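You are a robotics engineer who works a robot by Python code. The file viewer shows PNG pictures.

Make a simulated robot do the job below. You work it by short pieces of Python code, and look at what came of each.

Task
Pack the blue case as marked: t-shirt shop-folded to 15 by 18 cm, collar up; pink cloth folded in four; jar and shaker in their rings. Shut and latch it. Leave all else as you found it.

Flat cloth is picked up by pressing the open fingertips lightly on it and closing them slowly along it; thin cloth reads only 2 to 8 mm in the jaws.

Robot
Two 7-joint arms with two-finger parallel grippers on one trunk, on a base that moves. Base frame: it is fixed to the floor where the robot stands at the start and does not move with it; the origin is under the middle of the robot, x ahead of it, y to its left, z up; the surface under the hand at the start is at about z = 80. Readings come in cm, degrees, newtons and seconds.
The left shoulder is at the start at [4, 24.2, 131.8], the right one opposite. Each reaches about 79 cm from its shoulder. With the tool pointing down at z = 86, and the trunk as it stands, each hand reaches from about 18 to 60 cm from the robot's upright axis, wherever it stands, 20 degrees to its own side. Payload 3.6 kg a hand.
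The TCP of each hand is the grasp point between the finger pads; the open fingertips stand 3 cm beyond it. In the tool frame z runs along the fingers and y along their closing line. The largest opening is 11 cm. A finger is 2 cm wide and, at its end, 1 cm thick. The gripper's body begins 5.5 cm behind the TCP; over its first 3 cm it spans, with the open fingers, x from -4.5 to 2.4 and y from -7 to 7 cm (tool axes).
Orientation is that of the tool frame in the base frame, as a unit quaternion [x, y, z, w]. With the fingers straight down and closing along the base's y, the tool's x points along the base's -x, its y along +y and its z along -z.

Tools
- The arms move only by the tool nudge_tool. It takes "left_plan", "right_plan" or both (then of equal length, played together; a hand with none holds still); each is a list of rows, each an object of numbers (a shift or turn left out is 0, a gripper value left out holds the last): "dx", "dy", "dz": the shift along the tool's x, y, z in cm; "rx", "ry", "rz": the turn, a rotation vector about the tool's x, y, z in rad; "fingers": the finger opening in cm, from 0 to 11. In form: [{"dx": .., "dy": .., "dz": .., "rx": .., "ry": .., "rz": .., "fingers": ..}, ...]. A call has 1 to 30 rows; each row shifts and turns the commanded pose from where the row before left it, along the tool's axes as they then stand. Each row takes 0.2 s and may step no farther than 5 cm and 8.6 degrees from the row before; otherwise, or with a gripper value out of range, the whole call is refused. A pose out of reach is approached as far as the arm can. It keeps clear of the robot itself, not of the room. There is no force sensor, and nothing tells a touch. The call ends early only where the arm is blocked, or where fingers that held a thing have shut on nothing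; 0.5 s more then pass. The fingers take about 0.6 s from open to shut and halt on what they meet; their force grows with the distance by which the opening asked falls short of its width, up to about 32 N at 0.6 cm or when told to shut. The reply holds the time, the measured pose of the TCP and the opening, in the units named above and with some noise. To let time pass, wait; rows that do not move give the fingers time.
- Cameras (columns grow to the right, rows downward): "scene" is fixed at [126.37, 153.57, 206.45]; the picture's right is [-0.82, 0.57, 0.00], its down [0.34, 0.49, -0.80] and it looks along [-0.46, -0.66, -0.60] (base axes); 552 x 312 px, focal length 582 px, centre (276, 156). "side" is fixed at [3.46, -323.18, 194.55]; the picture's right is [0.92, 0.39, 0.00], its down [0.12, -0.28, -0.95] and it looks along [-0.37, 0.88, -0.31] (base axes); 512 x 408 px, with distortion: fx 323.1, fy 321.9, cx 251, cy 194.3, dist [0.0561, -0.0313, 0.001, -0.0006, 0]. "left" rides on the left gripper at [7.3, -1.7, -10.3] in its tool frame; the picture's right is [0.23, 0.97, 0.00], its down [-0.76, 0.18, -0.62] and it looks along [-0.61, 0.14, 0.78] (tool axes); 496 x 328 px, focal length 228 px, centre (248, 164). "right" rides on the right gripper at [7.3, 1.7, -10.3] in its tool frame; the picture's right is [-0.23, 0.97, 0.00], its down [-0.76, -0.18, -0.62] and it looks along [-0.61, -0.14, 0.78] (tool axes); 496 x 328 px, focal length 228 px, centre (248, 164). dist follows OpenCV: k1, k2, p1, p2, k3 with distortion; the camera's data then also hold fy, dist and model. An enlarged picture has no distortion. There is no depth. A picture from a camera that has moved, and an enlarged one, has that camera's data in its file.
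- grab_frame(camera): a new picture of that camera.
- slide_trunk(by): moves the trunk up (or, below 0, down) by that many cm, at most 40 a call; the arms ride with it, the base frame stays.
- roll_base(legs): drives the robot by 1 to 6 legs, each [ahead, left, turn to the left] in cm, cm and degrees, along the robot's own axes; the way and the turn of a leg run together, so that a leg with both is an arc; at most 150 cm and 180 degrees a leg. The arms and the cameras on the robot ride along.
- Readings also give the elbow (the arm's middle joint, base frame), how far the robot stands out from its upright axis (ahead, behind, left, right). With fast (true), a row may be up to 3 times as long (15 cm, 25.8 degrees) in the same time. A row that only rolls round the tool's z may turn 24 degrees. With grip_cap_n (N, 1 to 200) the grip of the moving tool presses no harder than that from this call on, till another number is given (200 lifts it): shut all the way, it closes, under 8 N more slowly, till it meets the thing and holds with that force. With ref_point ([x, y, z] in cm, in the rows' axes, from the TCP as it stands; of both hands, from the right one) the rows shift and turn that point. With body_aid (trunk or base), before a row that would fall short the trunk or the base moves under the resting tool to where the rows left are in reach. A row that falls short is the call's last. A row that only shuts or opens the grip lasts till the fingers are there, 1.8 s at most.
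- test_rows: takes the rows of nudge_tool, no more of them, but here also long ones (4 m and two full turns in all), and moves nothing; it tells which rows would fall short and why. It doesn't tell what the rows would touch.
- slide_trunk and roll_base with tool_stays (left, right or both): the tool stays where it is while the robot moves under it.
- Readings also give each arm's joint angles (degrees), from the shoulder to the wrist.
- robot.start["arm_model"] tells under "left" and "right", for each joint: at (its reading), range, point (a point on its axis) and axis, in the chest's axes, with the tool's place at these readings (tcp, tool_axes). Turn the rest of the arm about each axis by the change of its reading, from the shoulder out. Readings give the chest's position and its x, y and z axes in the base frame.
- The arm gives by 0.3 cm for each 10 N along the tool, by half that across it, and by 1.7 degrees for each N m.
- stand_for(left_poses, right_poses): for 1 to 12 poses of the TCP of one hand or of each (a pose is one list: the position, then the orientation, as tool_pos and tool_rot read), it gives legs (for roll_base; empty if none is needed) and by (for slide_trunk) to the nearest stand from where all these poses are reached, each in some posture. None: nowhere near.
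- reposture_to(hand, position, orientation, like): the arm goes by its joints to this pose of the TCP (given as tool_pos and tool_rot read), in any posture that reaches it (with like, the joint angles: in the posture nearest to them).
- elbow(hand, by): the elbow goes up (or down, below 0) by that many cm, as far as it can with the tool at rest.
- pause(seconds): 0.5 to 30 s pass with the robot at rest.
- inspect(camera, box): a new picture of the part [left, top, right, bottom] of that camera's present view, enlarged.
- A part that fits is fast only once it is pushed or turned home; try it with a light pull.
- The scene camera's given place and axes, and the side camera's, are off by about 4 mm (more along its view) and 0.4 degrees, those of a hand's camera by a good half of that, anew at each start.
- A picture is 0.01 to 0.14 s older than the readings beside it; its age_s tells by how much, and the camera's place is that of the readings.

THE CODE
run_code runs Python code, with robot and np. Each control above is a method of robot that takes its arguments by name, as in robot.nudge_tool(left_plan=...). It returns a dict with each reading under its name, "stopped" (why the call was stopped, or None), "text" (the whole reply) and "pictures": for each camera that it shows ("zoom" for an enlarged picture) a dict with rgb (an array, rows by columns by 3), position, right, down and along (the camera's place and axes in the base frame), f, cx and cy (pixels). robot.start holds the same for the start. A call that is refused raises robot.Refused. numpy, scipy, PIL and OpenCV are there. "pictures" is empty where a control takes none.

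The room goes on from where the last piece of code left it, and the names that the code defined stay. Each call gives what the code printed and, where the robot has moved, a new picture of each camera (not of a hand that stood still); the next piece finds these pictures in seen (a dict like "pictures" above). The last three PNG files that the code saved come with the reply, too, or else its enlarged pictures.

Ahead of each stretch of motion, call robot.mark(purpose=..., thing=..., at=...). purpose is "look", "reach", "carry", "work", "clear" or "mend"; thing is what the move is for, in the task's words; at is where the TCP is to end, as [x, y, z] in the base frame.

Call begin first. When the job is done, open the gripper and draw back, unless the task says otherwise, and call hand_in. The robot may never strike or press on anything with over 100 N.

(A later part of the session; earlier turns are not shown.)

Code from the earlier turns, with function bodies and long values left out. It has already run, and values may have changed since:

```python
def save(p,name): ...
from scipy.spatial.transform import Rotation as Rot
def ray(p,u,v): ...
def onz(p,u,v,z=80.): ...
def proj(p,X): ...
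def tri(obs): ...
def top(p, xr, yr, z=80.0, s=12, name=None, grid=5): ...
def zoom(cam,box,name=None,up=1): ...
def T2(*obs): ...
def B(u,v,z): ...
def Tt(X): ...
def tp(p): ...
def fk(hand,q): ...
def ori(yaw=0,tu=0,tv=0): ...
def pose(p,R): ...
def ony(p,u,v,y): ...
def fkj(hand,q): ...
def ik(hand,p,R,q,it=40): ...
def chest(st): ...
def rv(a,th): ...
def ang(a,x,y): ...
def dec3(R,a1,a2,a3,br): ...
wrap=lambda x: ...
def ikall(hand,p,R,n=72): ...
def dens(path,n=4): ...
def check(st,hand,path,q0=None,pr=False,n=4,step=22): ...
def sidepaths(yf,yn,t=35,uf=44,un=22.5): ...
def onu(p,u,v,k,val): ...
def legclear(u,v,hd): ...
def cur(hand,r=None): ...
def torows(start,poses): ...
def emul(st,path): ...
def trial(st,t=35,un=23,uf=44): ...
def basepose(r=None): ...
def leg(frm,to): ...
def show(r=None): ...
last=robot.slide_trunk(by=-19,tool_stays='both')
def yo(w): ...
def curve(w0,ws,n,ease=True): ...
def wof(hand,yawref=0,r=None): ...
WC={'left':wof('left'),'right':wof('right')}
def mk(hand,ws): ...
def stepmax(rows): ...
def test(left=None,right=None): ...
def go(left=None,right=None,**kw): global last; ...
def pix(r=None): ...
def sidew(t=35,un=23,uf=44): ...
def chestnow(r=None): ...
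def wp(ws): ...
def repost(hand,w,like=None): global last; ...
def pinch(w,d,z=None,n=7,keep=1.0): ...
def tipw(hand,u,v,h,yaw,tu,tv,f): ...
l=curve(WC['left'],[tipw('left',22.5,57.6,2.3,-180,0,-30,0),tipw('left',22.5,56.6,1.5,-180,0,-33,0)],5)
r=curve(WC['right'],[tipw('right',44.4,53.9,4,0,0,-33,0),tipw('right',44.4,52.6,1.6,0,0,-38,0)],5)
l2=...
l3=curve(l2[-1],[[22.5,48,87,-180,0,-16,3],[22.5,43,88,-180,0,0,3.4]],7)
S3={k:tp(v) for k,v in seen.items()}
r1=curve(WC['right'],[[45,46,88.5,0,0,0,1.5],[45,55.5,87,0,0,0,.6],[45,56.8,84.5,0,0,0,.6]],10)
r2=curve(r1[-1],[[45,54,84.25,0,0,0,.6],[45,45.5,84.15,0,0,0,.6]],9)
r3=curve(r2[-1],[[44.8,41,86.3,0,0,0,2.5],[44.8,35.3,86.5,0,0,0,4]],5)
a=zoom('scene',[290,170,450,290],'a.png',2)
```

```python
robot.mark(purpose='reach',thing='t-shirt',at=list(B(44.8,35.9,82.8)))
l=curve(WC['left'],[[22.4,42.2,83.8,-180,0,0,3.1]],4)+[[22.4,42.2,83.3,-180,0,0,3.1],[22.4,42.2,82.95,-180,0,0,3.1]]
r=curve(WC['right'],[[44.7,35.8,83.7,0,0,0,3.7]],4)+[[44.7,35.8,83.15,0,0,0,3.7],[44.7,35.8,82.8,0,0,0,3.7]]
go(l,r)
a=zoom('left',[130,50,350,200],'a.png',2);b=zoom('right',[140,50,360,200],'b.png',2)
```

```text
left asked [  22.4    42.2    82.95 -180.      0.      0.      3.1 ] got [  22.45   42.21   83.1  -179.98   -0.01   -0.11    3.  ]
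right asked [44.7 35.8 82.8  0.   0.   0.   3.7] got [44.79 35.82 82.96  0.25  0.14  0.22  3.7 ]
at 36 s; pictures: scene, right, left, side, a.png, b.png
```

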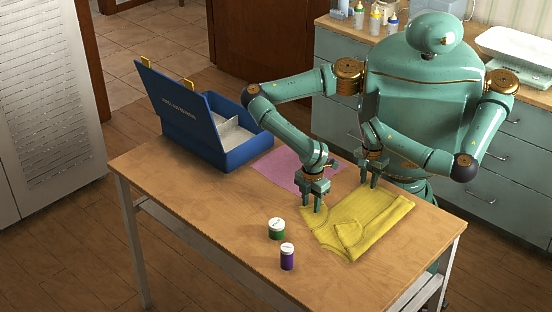

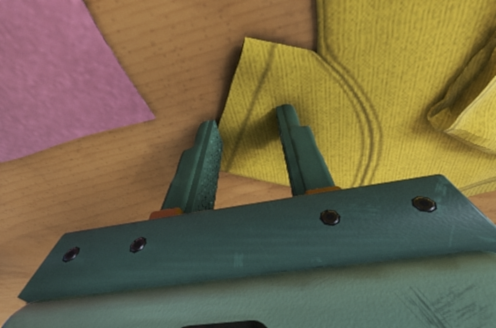

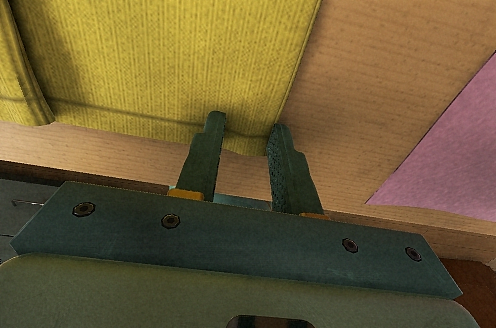

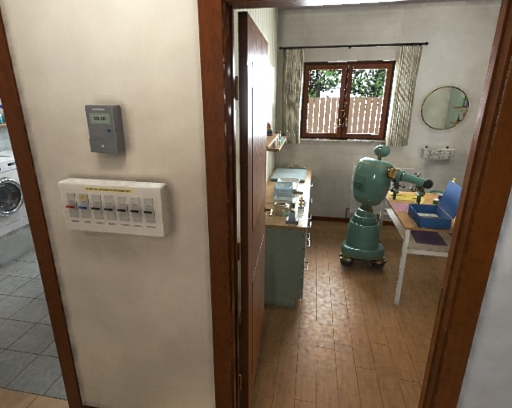

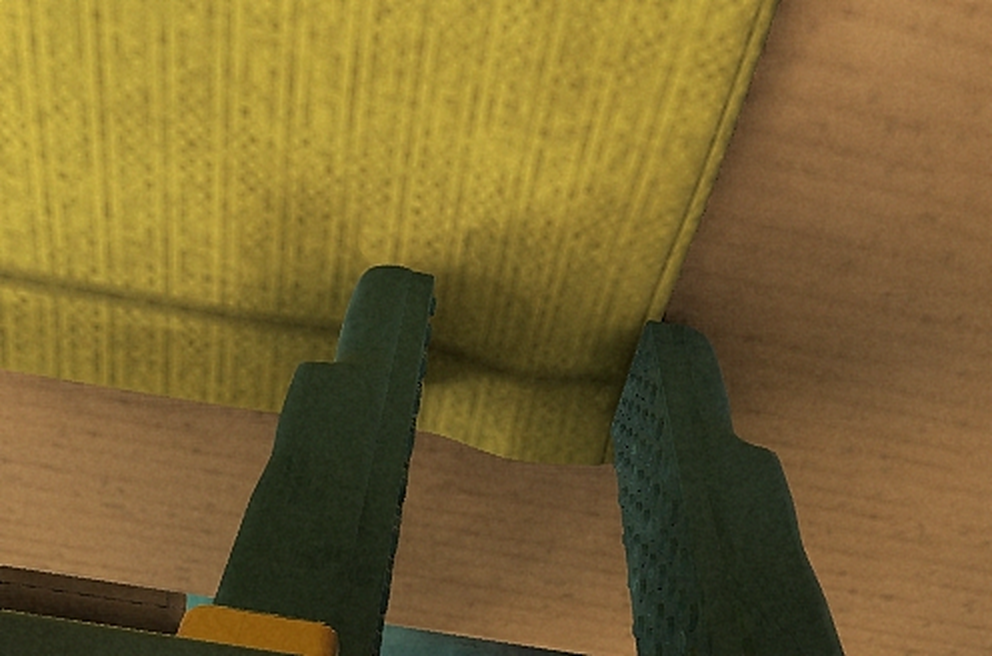

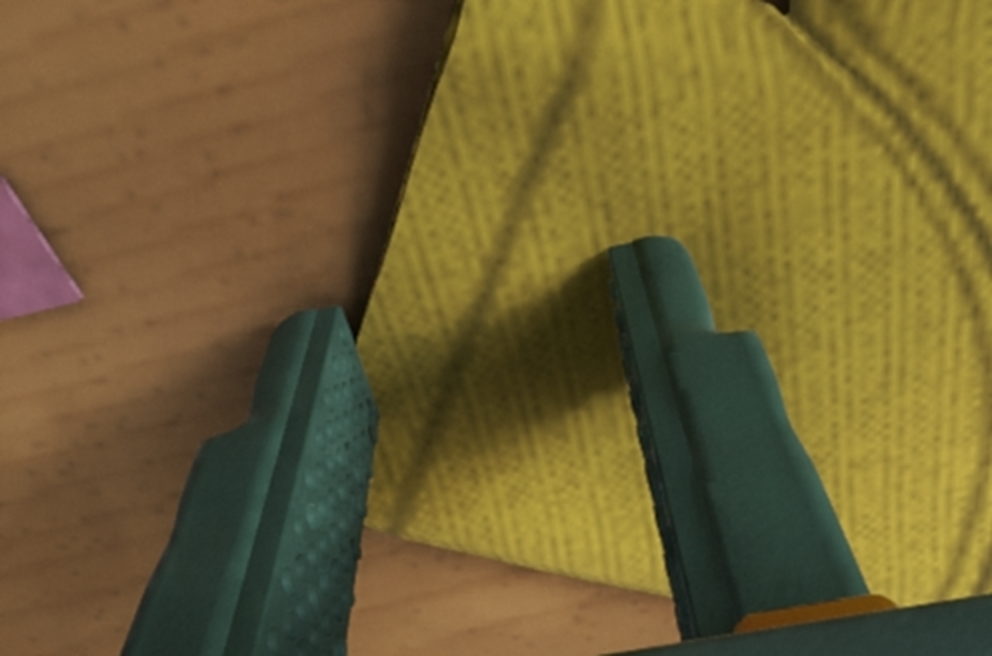

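```python
go(pinch(WC['left'],(0,1),82.98),pinch(WC['right'],(0,1),82.9))
a=zoom('scene',[290,170,450,290],'a.png',2);top(tp(a),(15,60),(28,80),80.7,16,'b.png')
```

```text
left asked [  22.4    43.5    82.98 -180.      0.      0.      0.  ] got [  22.43   43.34   83.1  -180.32   -0.24   -0.09    0.31]
right asked [44.7 37.4 82.9  0.   0.   0.   0. ] got [44.78 37.4  82.98  0.02  0.14  0.22  0.34]
at 38 s; pictures: scene, right, left, side, a.png, b.png
```

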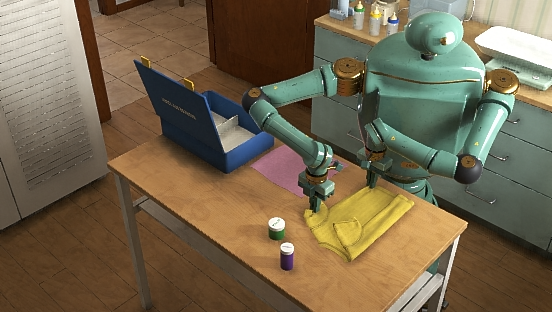

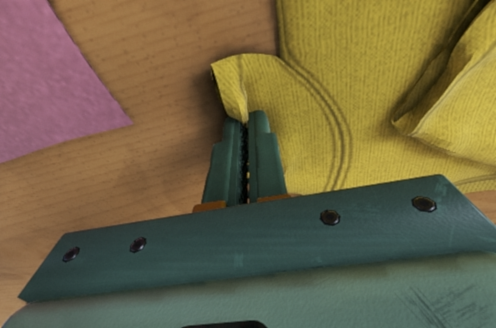

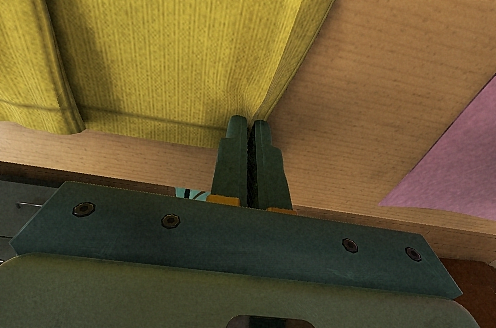

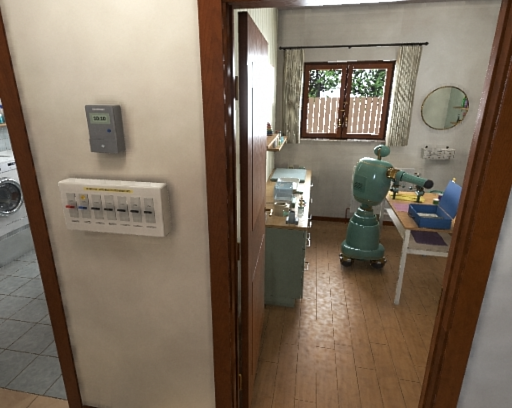

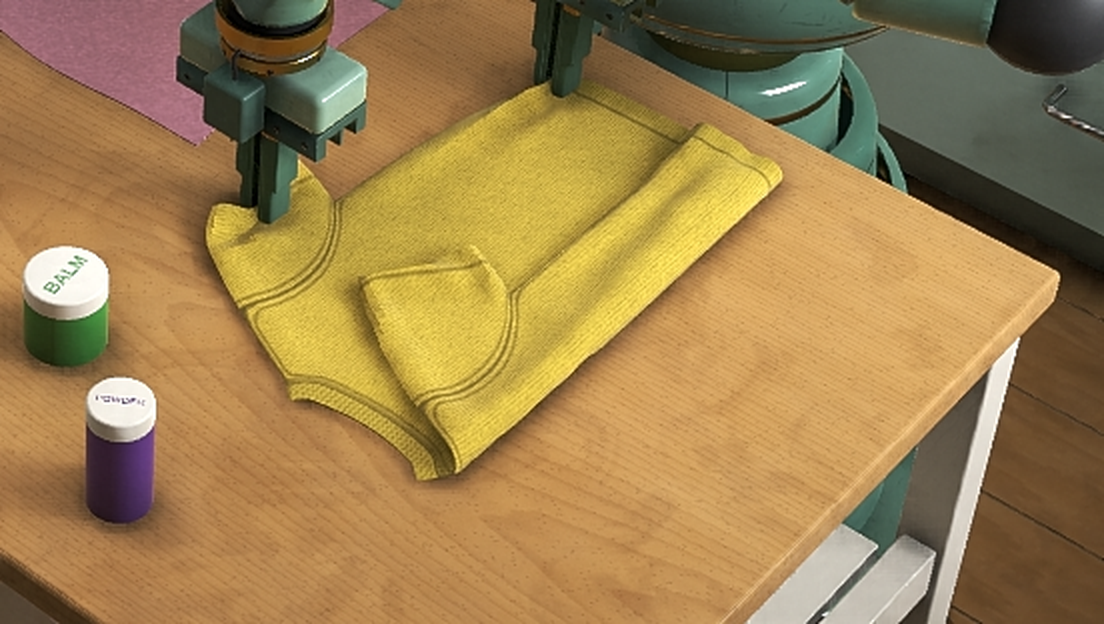

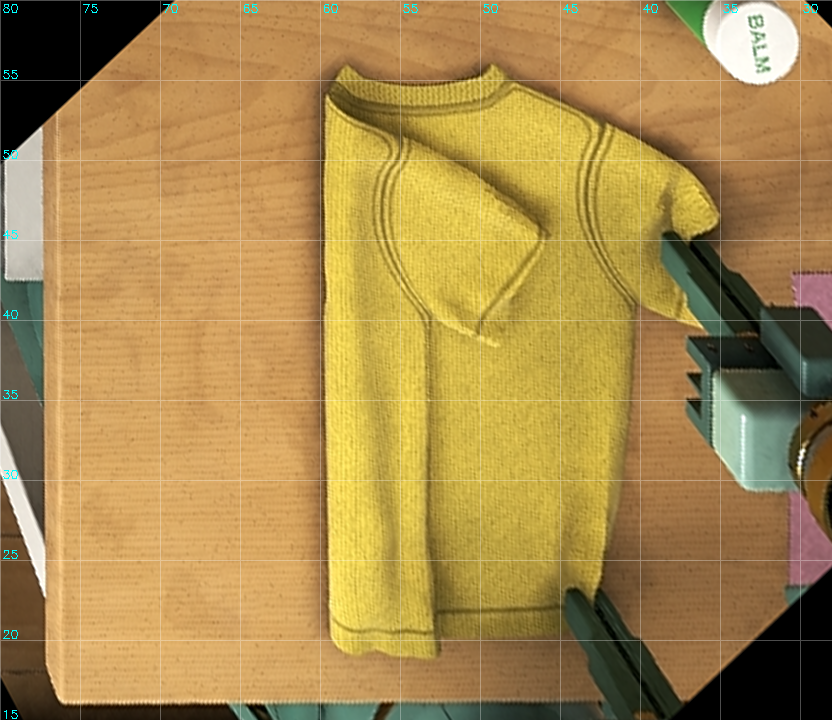

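```python
robot.mark(purpose='work',thing='t-shirt',at=list(B(44.7,53.5,84.8)))
l=curve(WC['left'],[tipw('left',22.4,43.7,1.2,-180,0,5,0),tipw('left',22.4,44.8,2.2,-180,0,16,0),tipw('left',22.4,46.3,2.2,-180,0,29,0),tipw('left',22.4,47.2,1.5,-180,0,36,0)],14)
r=curve(WC['right'],[tipw('right',44.7,38.6,3.2,0,0,4,0),tipw('right',44.7,43.3,6.5,0,0,14,0),tipw('right',44.7,49,5.6,0,0,28,0),tipw('right',44.7,51.9,2.5,0,0,37,0)],14)
l2=[tipw('left',22.4,47.4,1.6,-180,0,36,1.2),tipw('left',22.4,47.9,1.8,-180,0,35,2.2)]
r2=[tipw('right',44.7,52.1,2.6,0,0,37,1.2),tipw('right',44.7,52.4,2.7,0,0,35,2.4)]
l3=curve(l2[-1],[tipw('left',22.4,49.5,1.9,-180,0,26,2.4),tipw('left',22.4,51.5,2.1,-180,0,18,2.4),tipw('left',22.4,55,4.5,-180,0,8,2.4),tipw('left',21,60,9,-180,0,0,3)],13)
r3=curve(r2[-1],[tipw('right',45,53.3,2.3,0,0,18,2.4),tipw('right',45.2,56,2.1,0,0,4,2.4),tipw('right',45.2,60,2.1,0,0,0,2.4),tipw('right',46,61,6,0,0,0,2.6)],13)
test(l+l2+l3,r+r2+r3)
go(l,r)
a=zoom('scene',[290,170,450,290],'a.png',2);top(tp(a),(15,60),(28,80),80.7,16,'b.png')
```

```text
[array([1.6, 4.1]), array([1.9, 4.7])] every row is in reach
left asked [  22.4    48.96   83.93 -180.      0.     36.      0.  ] got [  22.46   49.01   83.84 -179.96   -0.02   36.21    0.29]
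right asked [44.7  53.71 84.7   0.    0.   37.    0.  ] got [44.77 53.68 84.59  0.19 -0.36 36.86  0.32]
at 41 s; pictures: scene, right, left, side, a.png, b.png
```

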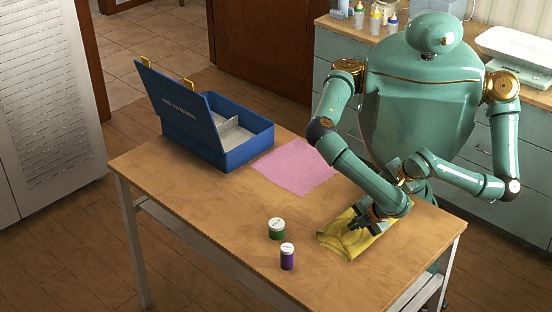

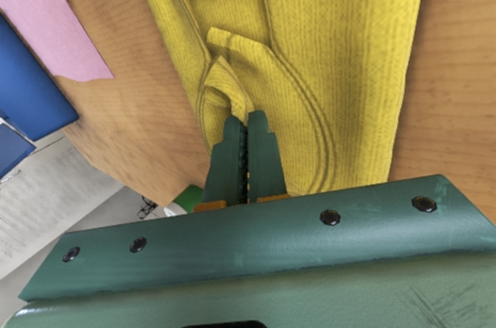

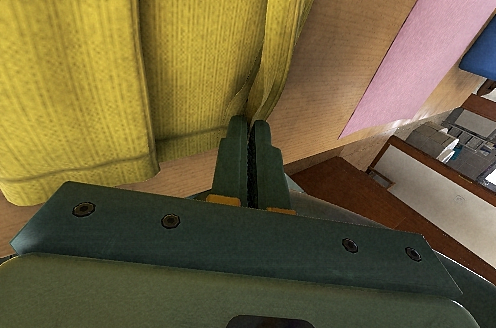

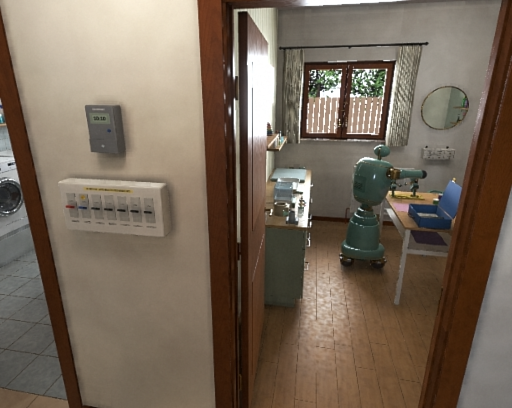

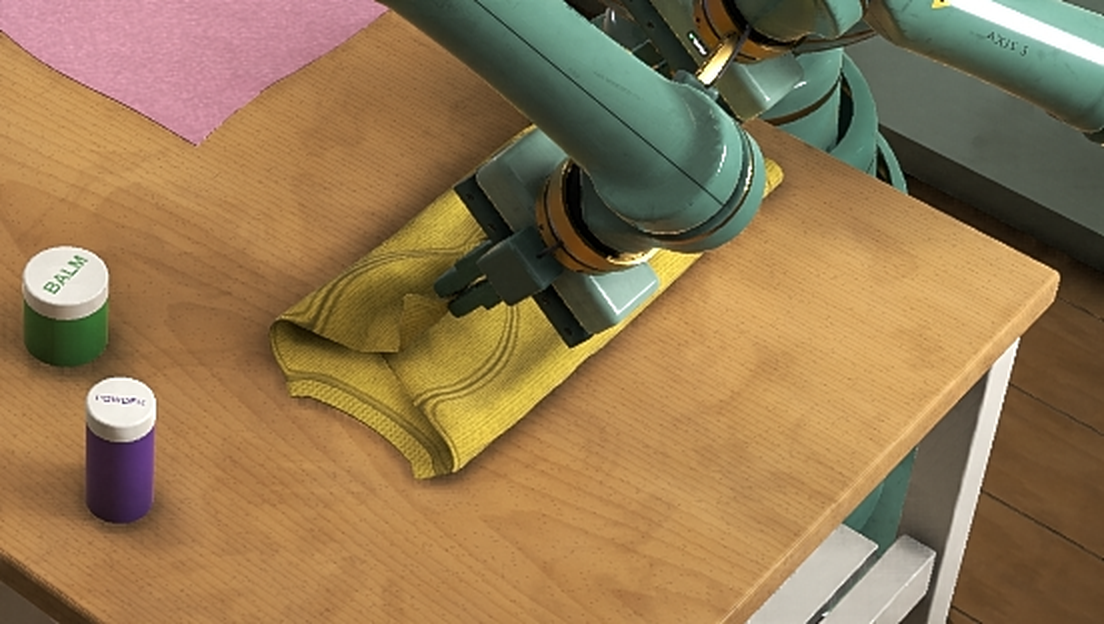

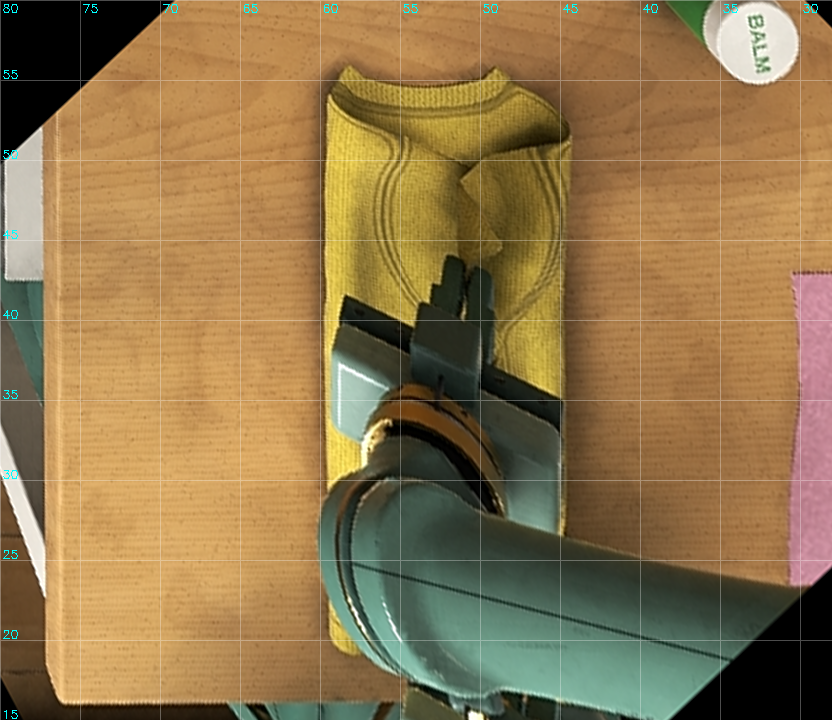

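```python
robot.mark(purpose='clear',thing='t-shirt',at=list(B(46,61,89)))
l2=[tipw('left',22.4,47.5,1.55,-180,0,35,1.2),tipw('left',22.4,47.9,1.6,-180,0,31,2.0)]
l3=curve(l2[-1],[tipw('left',22.4,48.9,1.35,-180,0,20,2.0),tipw('left',22.4,50.6,1.3,-180,0,12,1.6),tipw('left',22.4,52,2.6,-180,0,8,1.6),tipw('left',22.4,55,5,-180,0,4,2),tipw('left',23,62,9,-180,0,0,3)],14)
r3=curve(r2[-1],[tipw('right',45,53.3,2.3,0,0,18,2.4),tipw('right',45.2,56,2.1,0,0,4,2.4),tipw('right',45.2,59.5,2.1,0,0,0,2.4),tipw('right',46,60,5,0,0,0,2.6),tipw('right',50,55,9,10,0,0,3)],14)
test(l2+l3,r2+r3)
go(l2+l3,r2+r3)
a=zoom('scene',[290,170,450,290],'a.png',2);top(tp(a),(15,60),(28,80),80.7,16,'b.png')
b=zoom('side',[385,183,425,207],'c.png',2)
```

```text
[array([2. , 4.1]), array([2.6, 5.5])] every row is in reach
left asked [  23.   62.   92. -180.    0.    0.    3.] got [  23.05   61.97   92.01 -179.87    0.05    0.46    2.88]
right asked [50.  55.  91.8 10.   0.   0.   3. ] got [50.06 54.98 91.69  9.99 -0.12 -0.23  3.02]
at 45 s; pictures: scene, right, left, side, a.png, b.png, c.png
```

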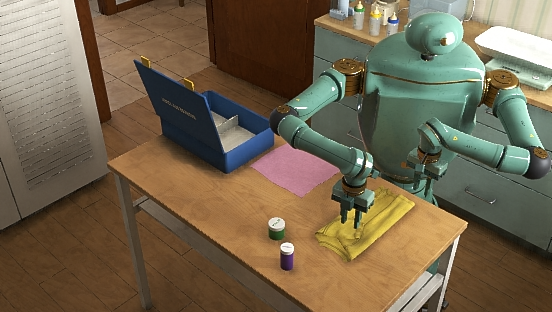

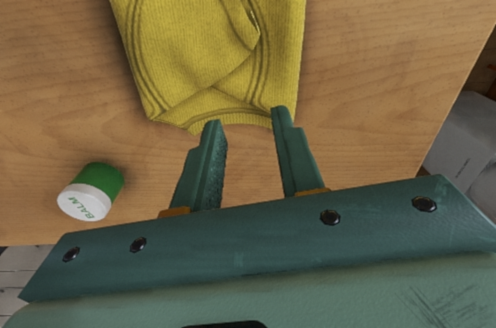

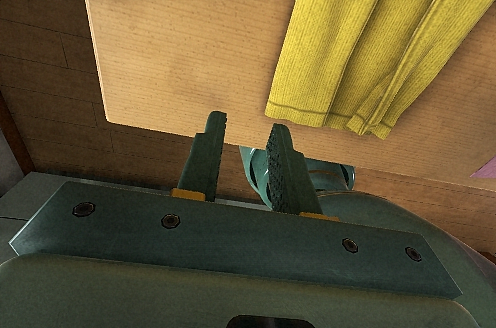

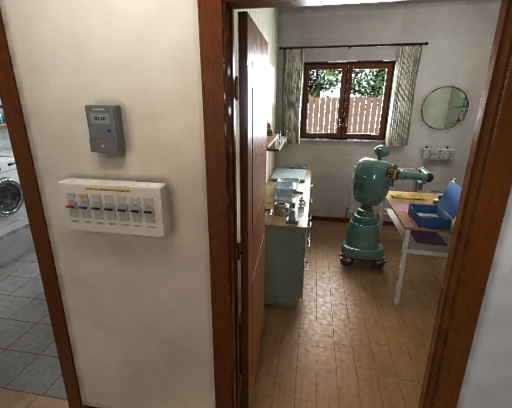

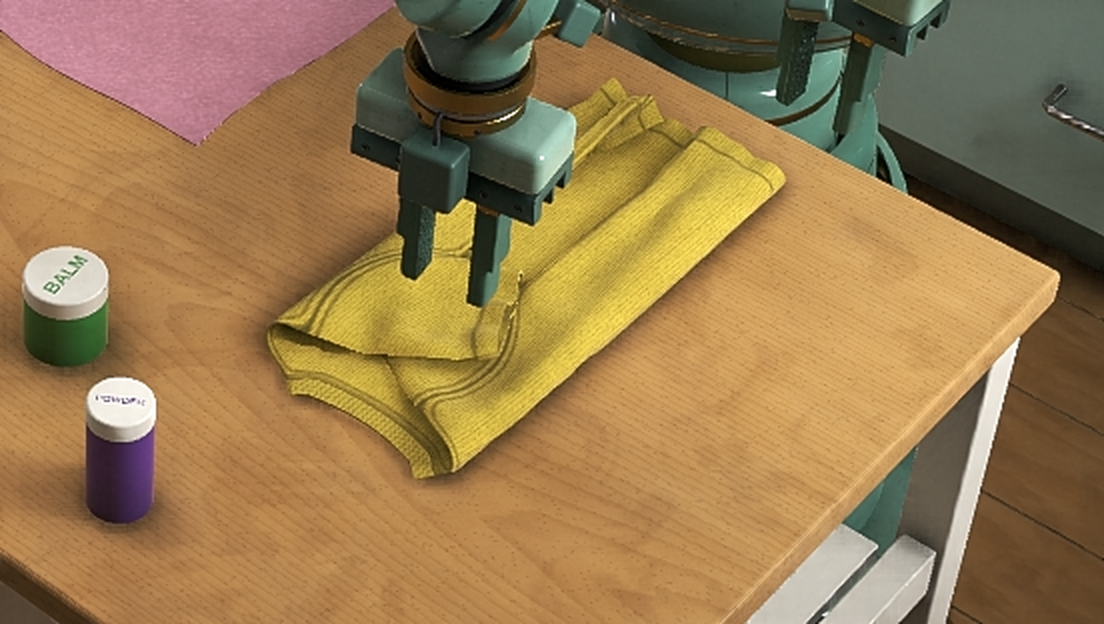

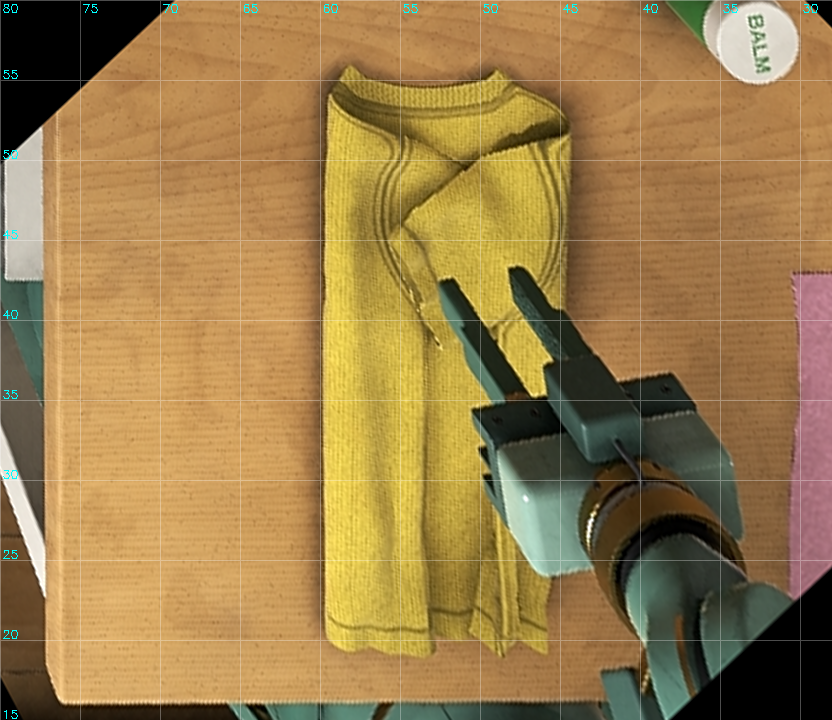

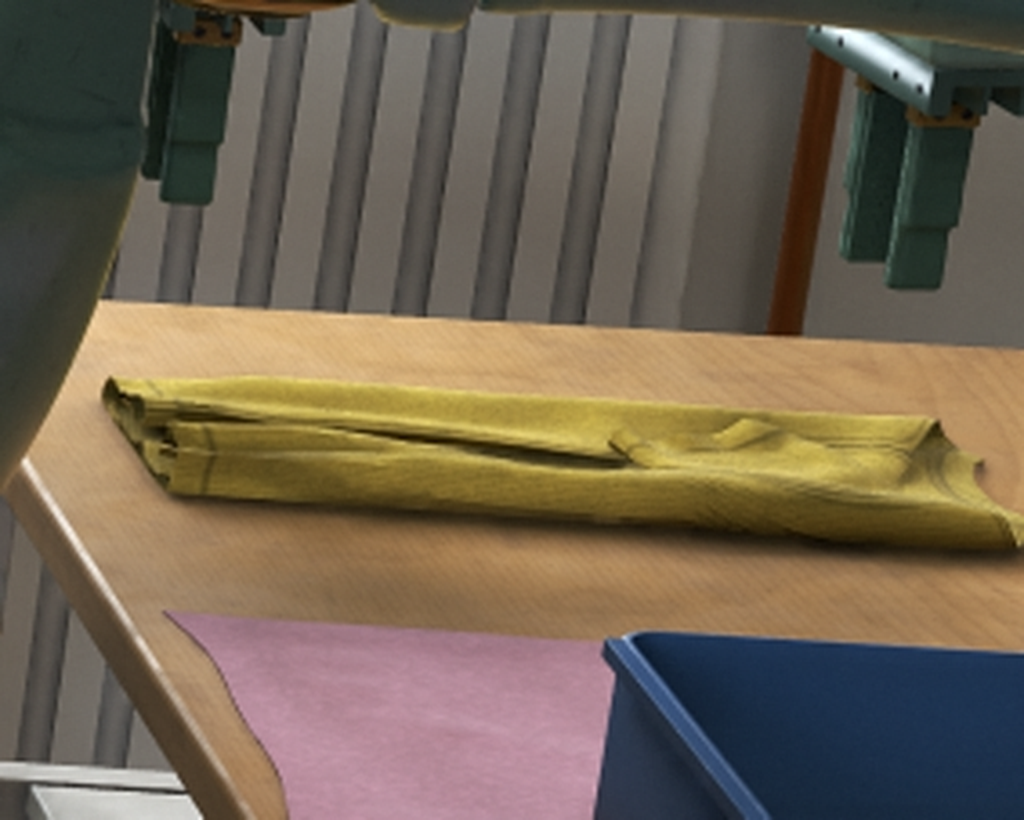

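```python
S4={k:tp(v) for k,v in seen.items()}
top(S4['left'],(13,35),(38,68),80.8,26,'a.png')
top(S4['right'],(38,68),(30,66),80.6,24,'b.png')
def chest(st):
    u,v,hd,dz=st;Rz=Rot.from_euler('z',hd,degrees=True).as_matrix();t=max(0,3.2-.453*dz)
    return np.array([u,v,0])+Rz@np.array([t*.645,0,131.9+dz]),Rz@Rot.from_euler('y',t,degrees=True).as_matrix()
print(chest((-5.35,39.76,34.2,-19))[0],chestnow()[0])
def hemfold(s,T=12):
    v=52.6+s*5.2;y=-90*s
    return [[22,v,88,y,0,s*T,3],[21.7,v,83.2,y,0,s*T,3],[27,v,90,y,0,s*T,0],[38,v,95,y,5,s*T,0],[51,v,87,y,10,s*T,0],[53,v,83.5,y,0,s*T,0],[48,v,92,y,0,s*T,0],[41,v,101,y,0,s*T,0]]
for u in(-5,-7,-9):
  for dz in(-12,-19,-25):
    print(u,dz,check((u,52.6,0,dz),'left',wp(hemfold(1))),check((u,52.6,0,dz),'right',wp(hemfold(-1))))
check((-7,52.6,0,-19),'left',wp(hemfold(1)),pr=True);check((-7,52.6,0,-19),'right',wp(hemfold(-1)),pr=True)
print(legclear(-7,52.6,0));show()
```

```text
[  0.95  44.04 112.9 ] [  0.95  44.11 112.9 ]
-5 -12 7.6 7.6
-5 -19 -100 -100
-5 -25 -100 -100
-7 -12 10.7 10.7
-7 -19 2.1 2.2
-7 -25 -100 -100
-9 -12 -184 -184
-9 -19 5.4 5.5
-9 -25 1.0 1.1
left [22.  57.8 88. ] [  84.   29.  -89.  142. -143.  104.  168.] [ 30.  89. 104.]
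left [21.7 57.8 83.2] [  74.   30.  -91.  139. -154.  105.  164.] [28. 90. 99.]
left [27.  57.8 90. ] [  72.   28.  -70.  134. -151.  123.  145.] [28. 89. 99.]
left [38.  57.8 95. ] [  87.   27.  -70.  108. -132.  118.  129.] [ 31.  88. 106.]
left [51.  57.8 87. ] [  92.   14.  -86.   62. -115.  102.  106.] [ 33.  81. 107.]
left [53.  57.8 83.5] [  87.   15.  -84.   65. -123.   91.  112.] [ 32.  82. 105.]
left [48.  57.8 92. ] [  92.   22.  -79.   86. -127.  103.  120.] [ 32.  86. 108.]
left [ 41.   57.8 101. ] [ 102.   27.  -78.  103. -119.  110.  131.] [ 32.  88. 113.]
right [22.  47.4 88. ] [  78.   29.  -84.  142. -147.  111.  164.] [ 29.  16. 101.]
right [21.7 47.4 83.2] [  75.   30.  -93.  139. -153.  103.  165.] [ 28.  15. 100.]
right [27.  47.4 90. ] [  81.   30.  -79.  134. -140.  110.  155.] [ 29.  15. 103.]
right [38.  47.4 95. ] [  91.   28.  -75.  108. -126.  112.  133.] [ 31.  16. 108.]
right [51.  47.4 87. ] [  93.   14.  -88.   62. -113.  101.  106.] [ 33.  24. 108.]
right [53.  47.4 83.5] [  90.   15.  -89.   65. -118.   88.  113.] [ 33.  23. 106.]
right [48.  47.4 92. ] [ 103.   23.  -95.   86. -110.   89.  126.] [ 32.  19. 113.]
right [ 41.   47.4 101. ] [ 109.   28.  -86.  103. -110.  101.  135.] [ 31.  16. 116.]
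5.528254560445202
left [23.05 61.97 92.01] z [-0.   -0.01 -1.  ] x [ 1.  0. -0.] w 2.88 [89.1, 17.6, -81.4, 122.1, 126.0, -124.5, -67.5]
right [50.06 54.98 91.69] z [ 0.  0. -1.] x [-0.98 -0.17 -0.  ] w 3.02 [96.4, 37.6, -85.6, 94.2, -130.5, 111.2, -135.7]
base [-5.35 39.76 34.2 ] chest z 112.9 t 45.0 stopped None
at 45 s; pictures: a.png, b.png
```

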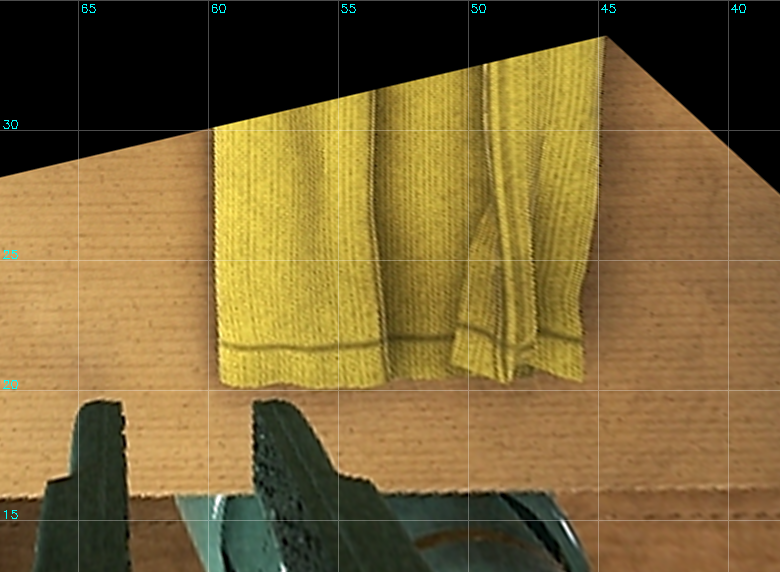

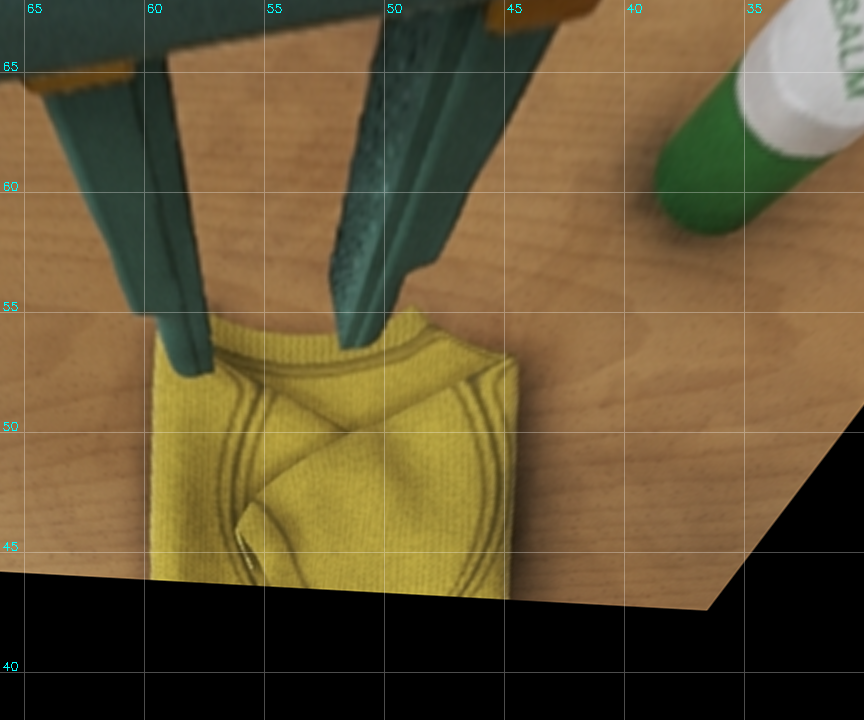

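```python
_ikall=ikall
BR={'left':-1,'right':-1}
def ikall(hand,p,R,n=72):
    Q,E,Wd=_ikall(hand,p,R,n)
    if BR[hand] and len(Q): k=Q[:,5]*BR[hand]>0;Q,E=Q[k],E[k]
    return Q,E,Wd
for st in[(-7,52.6,0,-12),(-8,52.6,0,-14),(-6,52.6,0,-9)]:
    print(st,check(st,'left',wp(hemfold(1))),check(st,'right',wp(hemfold(-1))))
check((-7.5,52.6,0,-13),'left',wp(hemfold(1)),pr=True);check((-7.5,52.6,0,-13),'right',wp(hemfold(-1)),pr=True)
def place(s,T=12):
    v=-6.5+s*5.5;y=-90*s
    return [[41,v,114,y,0,s*T,0],[46,v,100,y,0,s*T,0],[40,v,92,y,0,s*T,0],[35,v,86,y,0,s*T,0]]
for dz in(5,0,-5):
    st=(-7.5,-6.5,0,dz);print(st,check(st,'left',wp(place(1))),check(st,'right',wp(place(-1))))
```

```text
(-7, 52.6, 0, -12) 10.7 10.7
(-8, 52.6, 0, -14) 9.5 9.6
(-6, 52.6, 0, -9) -184 -184
left [22.  57.8 88. ] [ 77.  31. -96. 134.  89. -94.  42.] [ 26.  90. 108.]
left [21.7 57.8 83.2] [ 68.  31. -97. 129.  80. -93.  38.] [ 24.  91. 104.]
left [27.  57.8 90. ] [ 85.  31. -97. 127.  96. -88.  33.] [ 27.  91. 111.]
left [38.  57.8 95. ] [ 88.  27. -85. 102. 118. -98.  13.] [ 29.  89. 113.]
left [51.  57.8 87. ] [  97.    3. -123.   46.  153.  -79.  -36.] [ 32.  76. 116.]
left [53.  57.8 83.5] [  94.    4. -121.   48.  137.  -66.  -37.] [ 31.  77. 114.]
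left [48.  57.8 92. ] [ 101.   18. -108.   77.  124.  -75.  -14.] [ 31.  84. 119.]
left [ 41.   57.8 101. ] [ 110.   26. -103.   99.  127.  -82.    4.] [ 29.  88. 124.]
right [22.  47.4 88. ] [ 74.  31. -94. 134.  90. -97.  42.] [ 26.  15. 107.]
right [21.7 47.4 83.2] [  71.   31. -100.  129.   80.  -90.   38.] [ 25.  15. 105.]
right [27.  47.4 90. ] [ 77.  32. -89. 127.  98. -97.  34.] [ 26.  15. 108.]
right [38.  47.4 95. ] [ 89.  28. -87. 102. 118. -96.  12.] [ 29.  17. 114.]
right [51.  47.4 87. ] [ 85.   7. -91.  45. 126. -95. -25.] [ 31.  28. 111.]
right [53.  47.4 83.5] [ 82.   8. -92.  48. 113. -81. -28.] [ 30.  27. 109.]
right [48.  47.4 92. ] [ 95.  19. -99.  77. 119. -82. -10.] [ 31.  21. 116.]
right [ 41.   47.4 101. ] [103.  27. -93.  99. 124. -92.   9.] [ 29.  17. 120.]
(-7.5, -6.5, 0, 5) 33.7 33.6
(-7.5, -6.5, 0, 0) 39.0 38.9
(-7.5, -6.5, 0, -5) 35.0 35.0
at 45 s; pictures: none, as the robot has not moved
```

```python
def resync():
    for h in WC: WC[h]=wof(h,WC[h][3])[:6]+[WC[h][6]]
def drive(to,**kw):
    global last
    r=robot.roll_base(legs=[leg(basepose(),to)],**kw);last={**last,**r};resync();print('base',np.array(basepose()),r['stopped'])
def trunk(by,**kw):
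    global last
    r=robot.slide_trunk(by=by,**kw);last={**last,**r};resync();print('chest',last['chest position'],r['stopped'])
robot.mark(purpose='reach',thing='t-shirt',at=list(B(23,59,92)))
drive((-7.5,52.6,0));trunk(6);show();print({h:np.array(w) for h,w in WC.items()})
l=curve(WC['left'],[[23,60.5,93,-90,0,12,3.2]],18)
test(l)
```

```text
base [-7.44 53.05  0.1 ] None
chest [-12.8, 51.53, 118.87] None
left [28.37 55.59 97.87] z [ 0.  0. -1.] x [ 0.83 -0.55  0.  ] w 2.88 [100.2, 18.3, -95.0, 118.4, 121.5, -102.9, -81.8]
right [46.81 34.78 97.51] z [ 0.  0. -1.] x [-0.91  0.4   0.  ] w 3.02 [104.3, 34.4, -102.4, 88.2, -114.5, 97.3, -132.6]
base [-7.43 53.02  0.2 ] chest z 118.87 t 48.3 stopped None
{'left': array([  28.37,   55.59,   97.87, -213.7 ,    0.  ,   -0.  ,    3.  ]), 'right': array([ 46.81,  34.78,  97.51, -23.86,   0.  ,  -0.  ,   3.  ])}
[array([0.6, 8.1])] every row is in reach
at 48 s; pictures: scene, right, left, side
```

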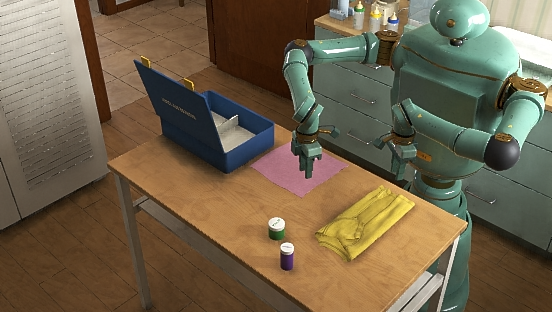

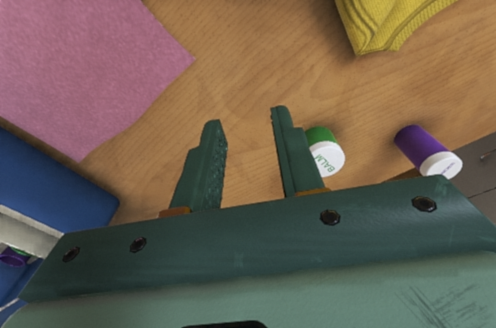

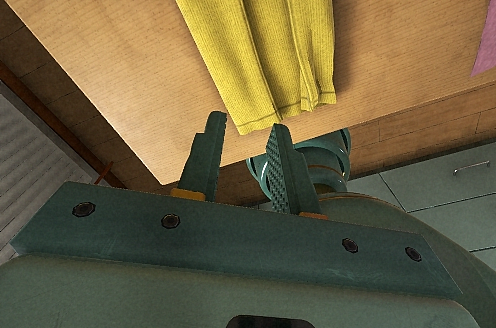

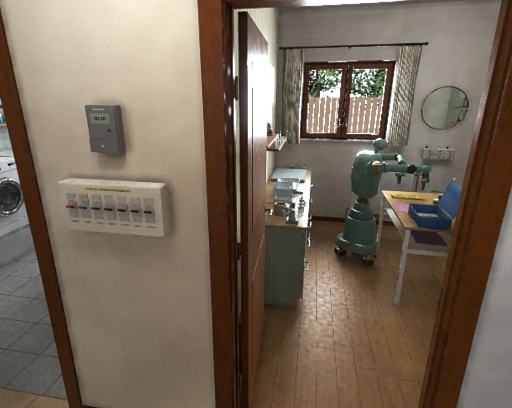

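```python
S5={k:tp(v) for k,v in seen.items()}
a=zoom('scene',[300,175,430,270]);top(tp(a),(15,60),(35,70),81,18,'a.png')
robot.mark(purpose='reach',thing='t-shirt',at=list(B(23,60.5,93)))
go(l)
robot.mark(purpose='reach',thing='t-shirt',at=list(B(24,44,94)))
repost('right',[24,44,94,90,0,-12],like=[84,34,-96,134,98,-97,42])
show()
```

```text
left asked [ 23.   60.5  93.  -90.    0.   12.    3.2] got [ 22.9   60.48  93.1  -89.97  -0.46  12.2    3.18]
right asked [ 24  44  94  90   0 -12] got [ 24.01  44.01  93.98  90.29   0.07 -12.25   3.02] [86.8, 40.2, -92.6, 137.7, 102.7, -92.8, 35.6] None
left [22.95 60.47 93.05] z [ 0.01 -0.21 -0.98] x [ 0.    0.98 -0.21] w 3.18 [100.9, 33.3, -109.0, 137.5, 96.0, -76.8, 37.9]
right [24.01 44.01 93.98] z [-0.    0.21 -0.98] x [ 0.   -0.98 -0.21] w 3.02 [86.8, 40.2, -92.6, 137.7, 102.7, -92.8, 35.6]
base [-7.44 53.02  0.2 ] chest z 118.89 t 56.8 stopped None
at 57 s; pictures: scene, right, left, side, a.png
```

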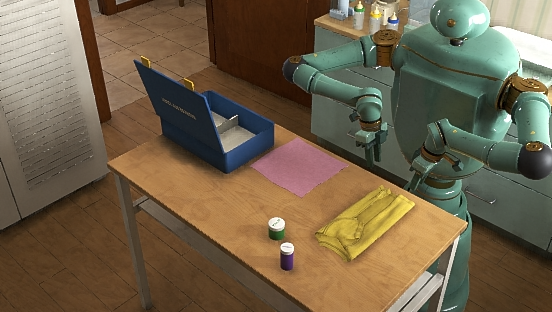

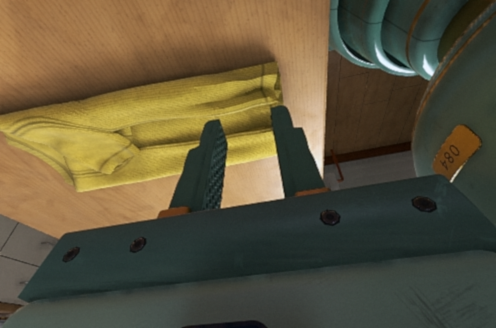

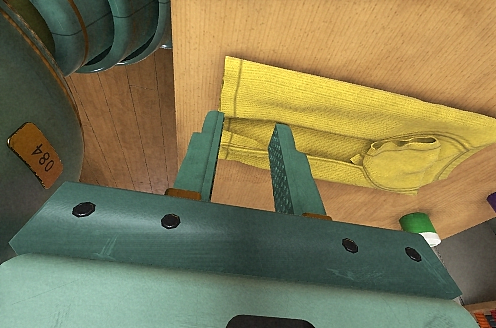

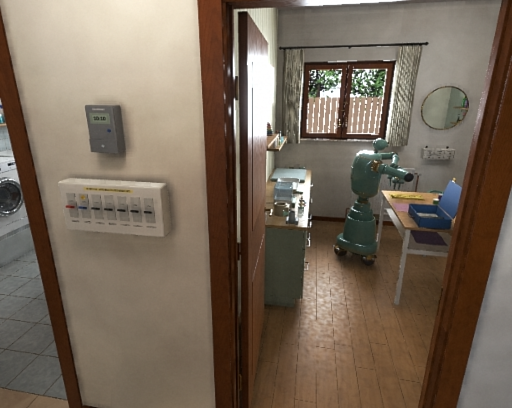

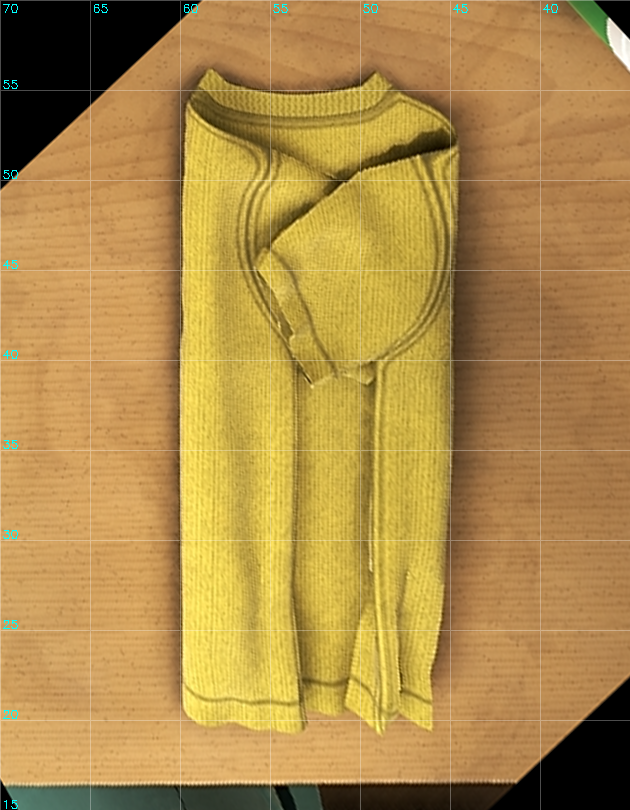

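```python
top(tp(seen['left']),(13,35),(40,65),80.5,24,'a.png');top(tp(seen['right']),(13,35),(40,65),80.5,24,'b.png')
ZT={'left':79.9,'right':79.75}
def both(u,h,tu,f,vl=57.5,vr=47.7,T=12): return tipw('left',u,vl,h,-90,tu,T,f),tipw('right',u,vr,h,90,tu,-T,f)
def curve2(ws,n,start=None,ease=True):
    s=start or (WC['left'],WC['right'])
    return curve(s[0],[w[0] for w in ws],n,ease),curve(s[1],[w[1] for w in ws],n,ease)
ws=[both(22,4,-4,4),both(21.9,.3,-5,4),both(27,7,0,0),both(38,13,4,0),both(49,6,8,0),both(52,1,0,0)]
test([w[0] for w in ws],[w[1] for w in ws])
```

```text
[array([13.2,  8. ]), array([13.2,  8. ])] every row is in reach
at 57 s; pictures: scene, side, a.png, b.png
```

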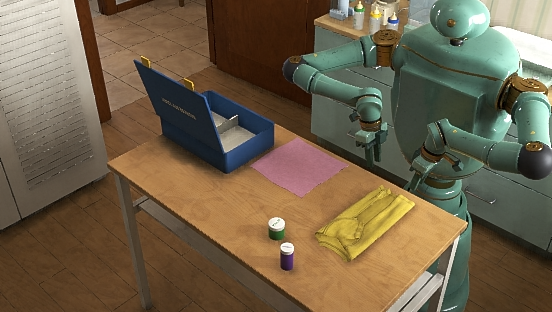

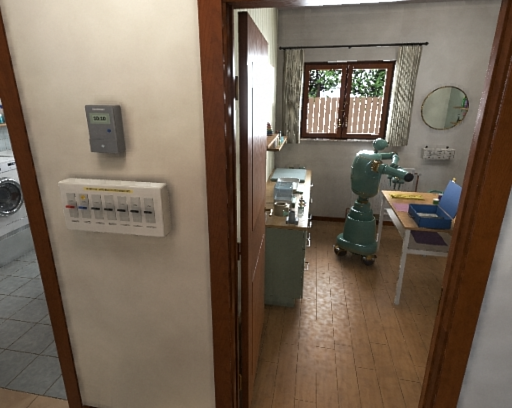

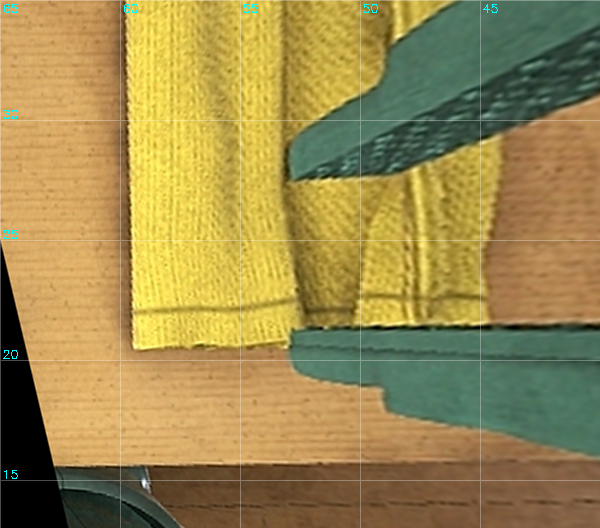

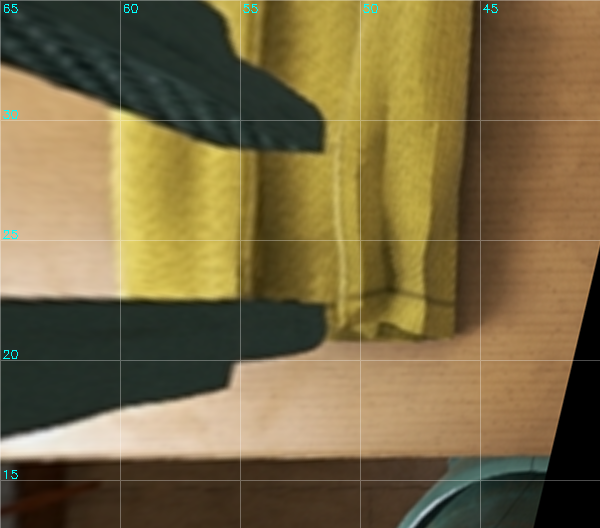

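```python
def b2(ul,ur,h,tu,f,vl=57.7,vr=47.9,T=12): return tipw('left',ul,vl,h,-90,tu,T,f),tipw('right',ur,vr,h,90,tu,-T,f)
robot.mark(purpose='reach',thing='t-shirt',at=list(B(22,58.3,83.2)))
l,r=curve2([b2(22,22.3,3.5,-5,3.8),b2(22,22.3,1.1,-5,3.8)],7)
for h in(.6,.25):
    x=b2(22,22.3,h,-5,3.8);l.append(x[0]);r.append(x[1])
go(l,r)
a=zoom('left',[130,50,350,200],'a.png',2);b=zoom('right',[140,50,360,200],'b.png',2)
c=zoom('side',[380,183,410,205],'c.png',2)
```

```text
left asked [ 21.74  58.32  83.07 -90.    -5.    12.     3.8 ] got [ 21.7   58.33  83.25 -90.36  -5.11  11.82   3.77]
right asked [ 22.04  47.28  82.92  90.    -5.   -12.     3.8 ] got [ 22.1   47.29  83.19  90.29  -4.73 -12.17   3.71]
at 59 s; pictures: scene, right, left, side, a.png, b.png, c.png
```

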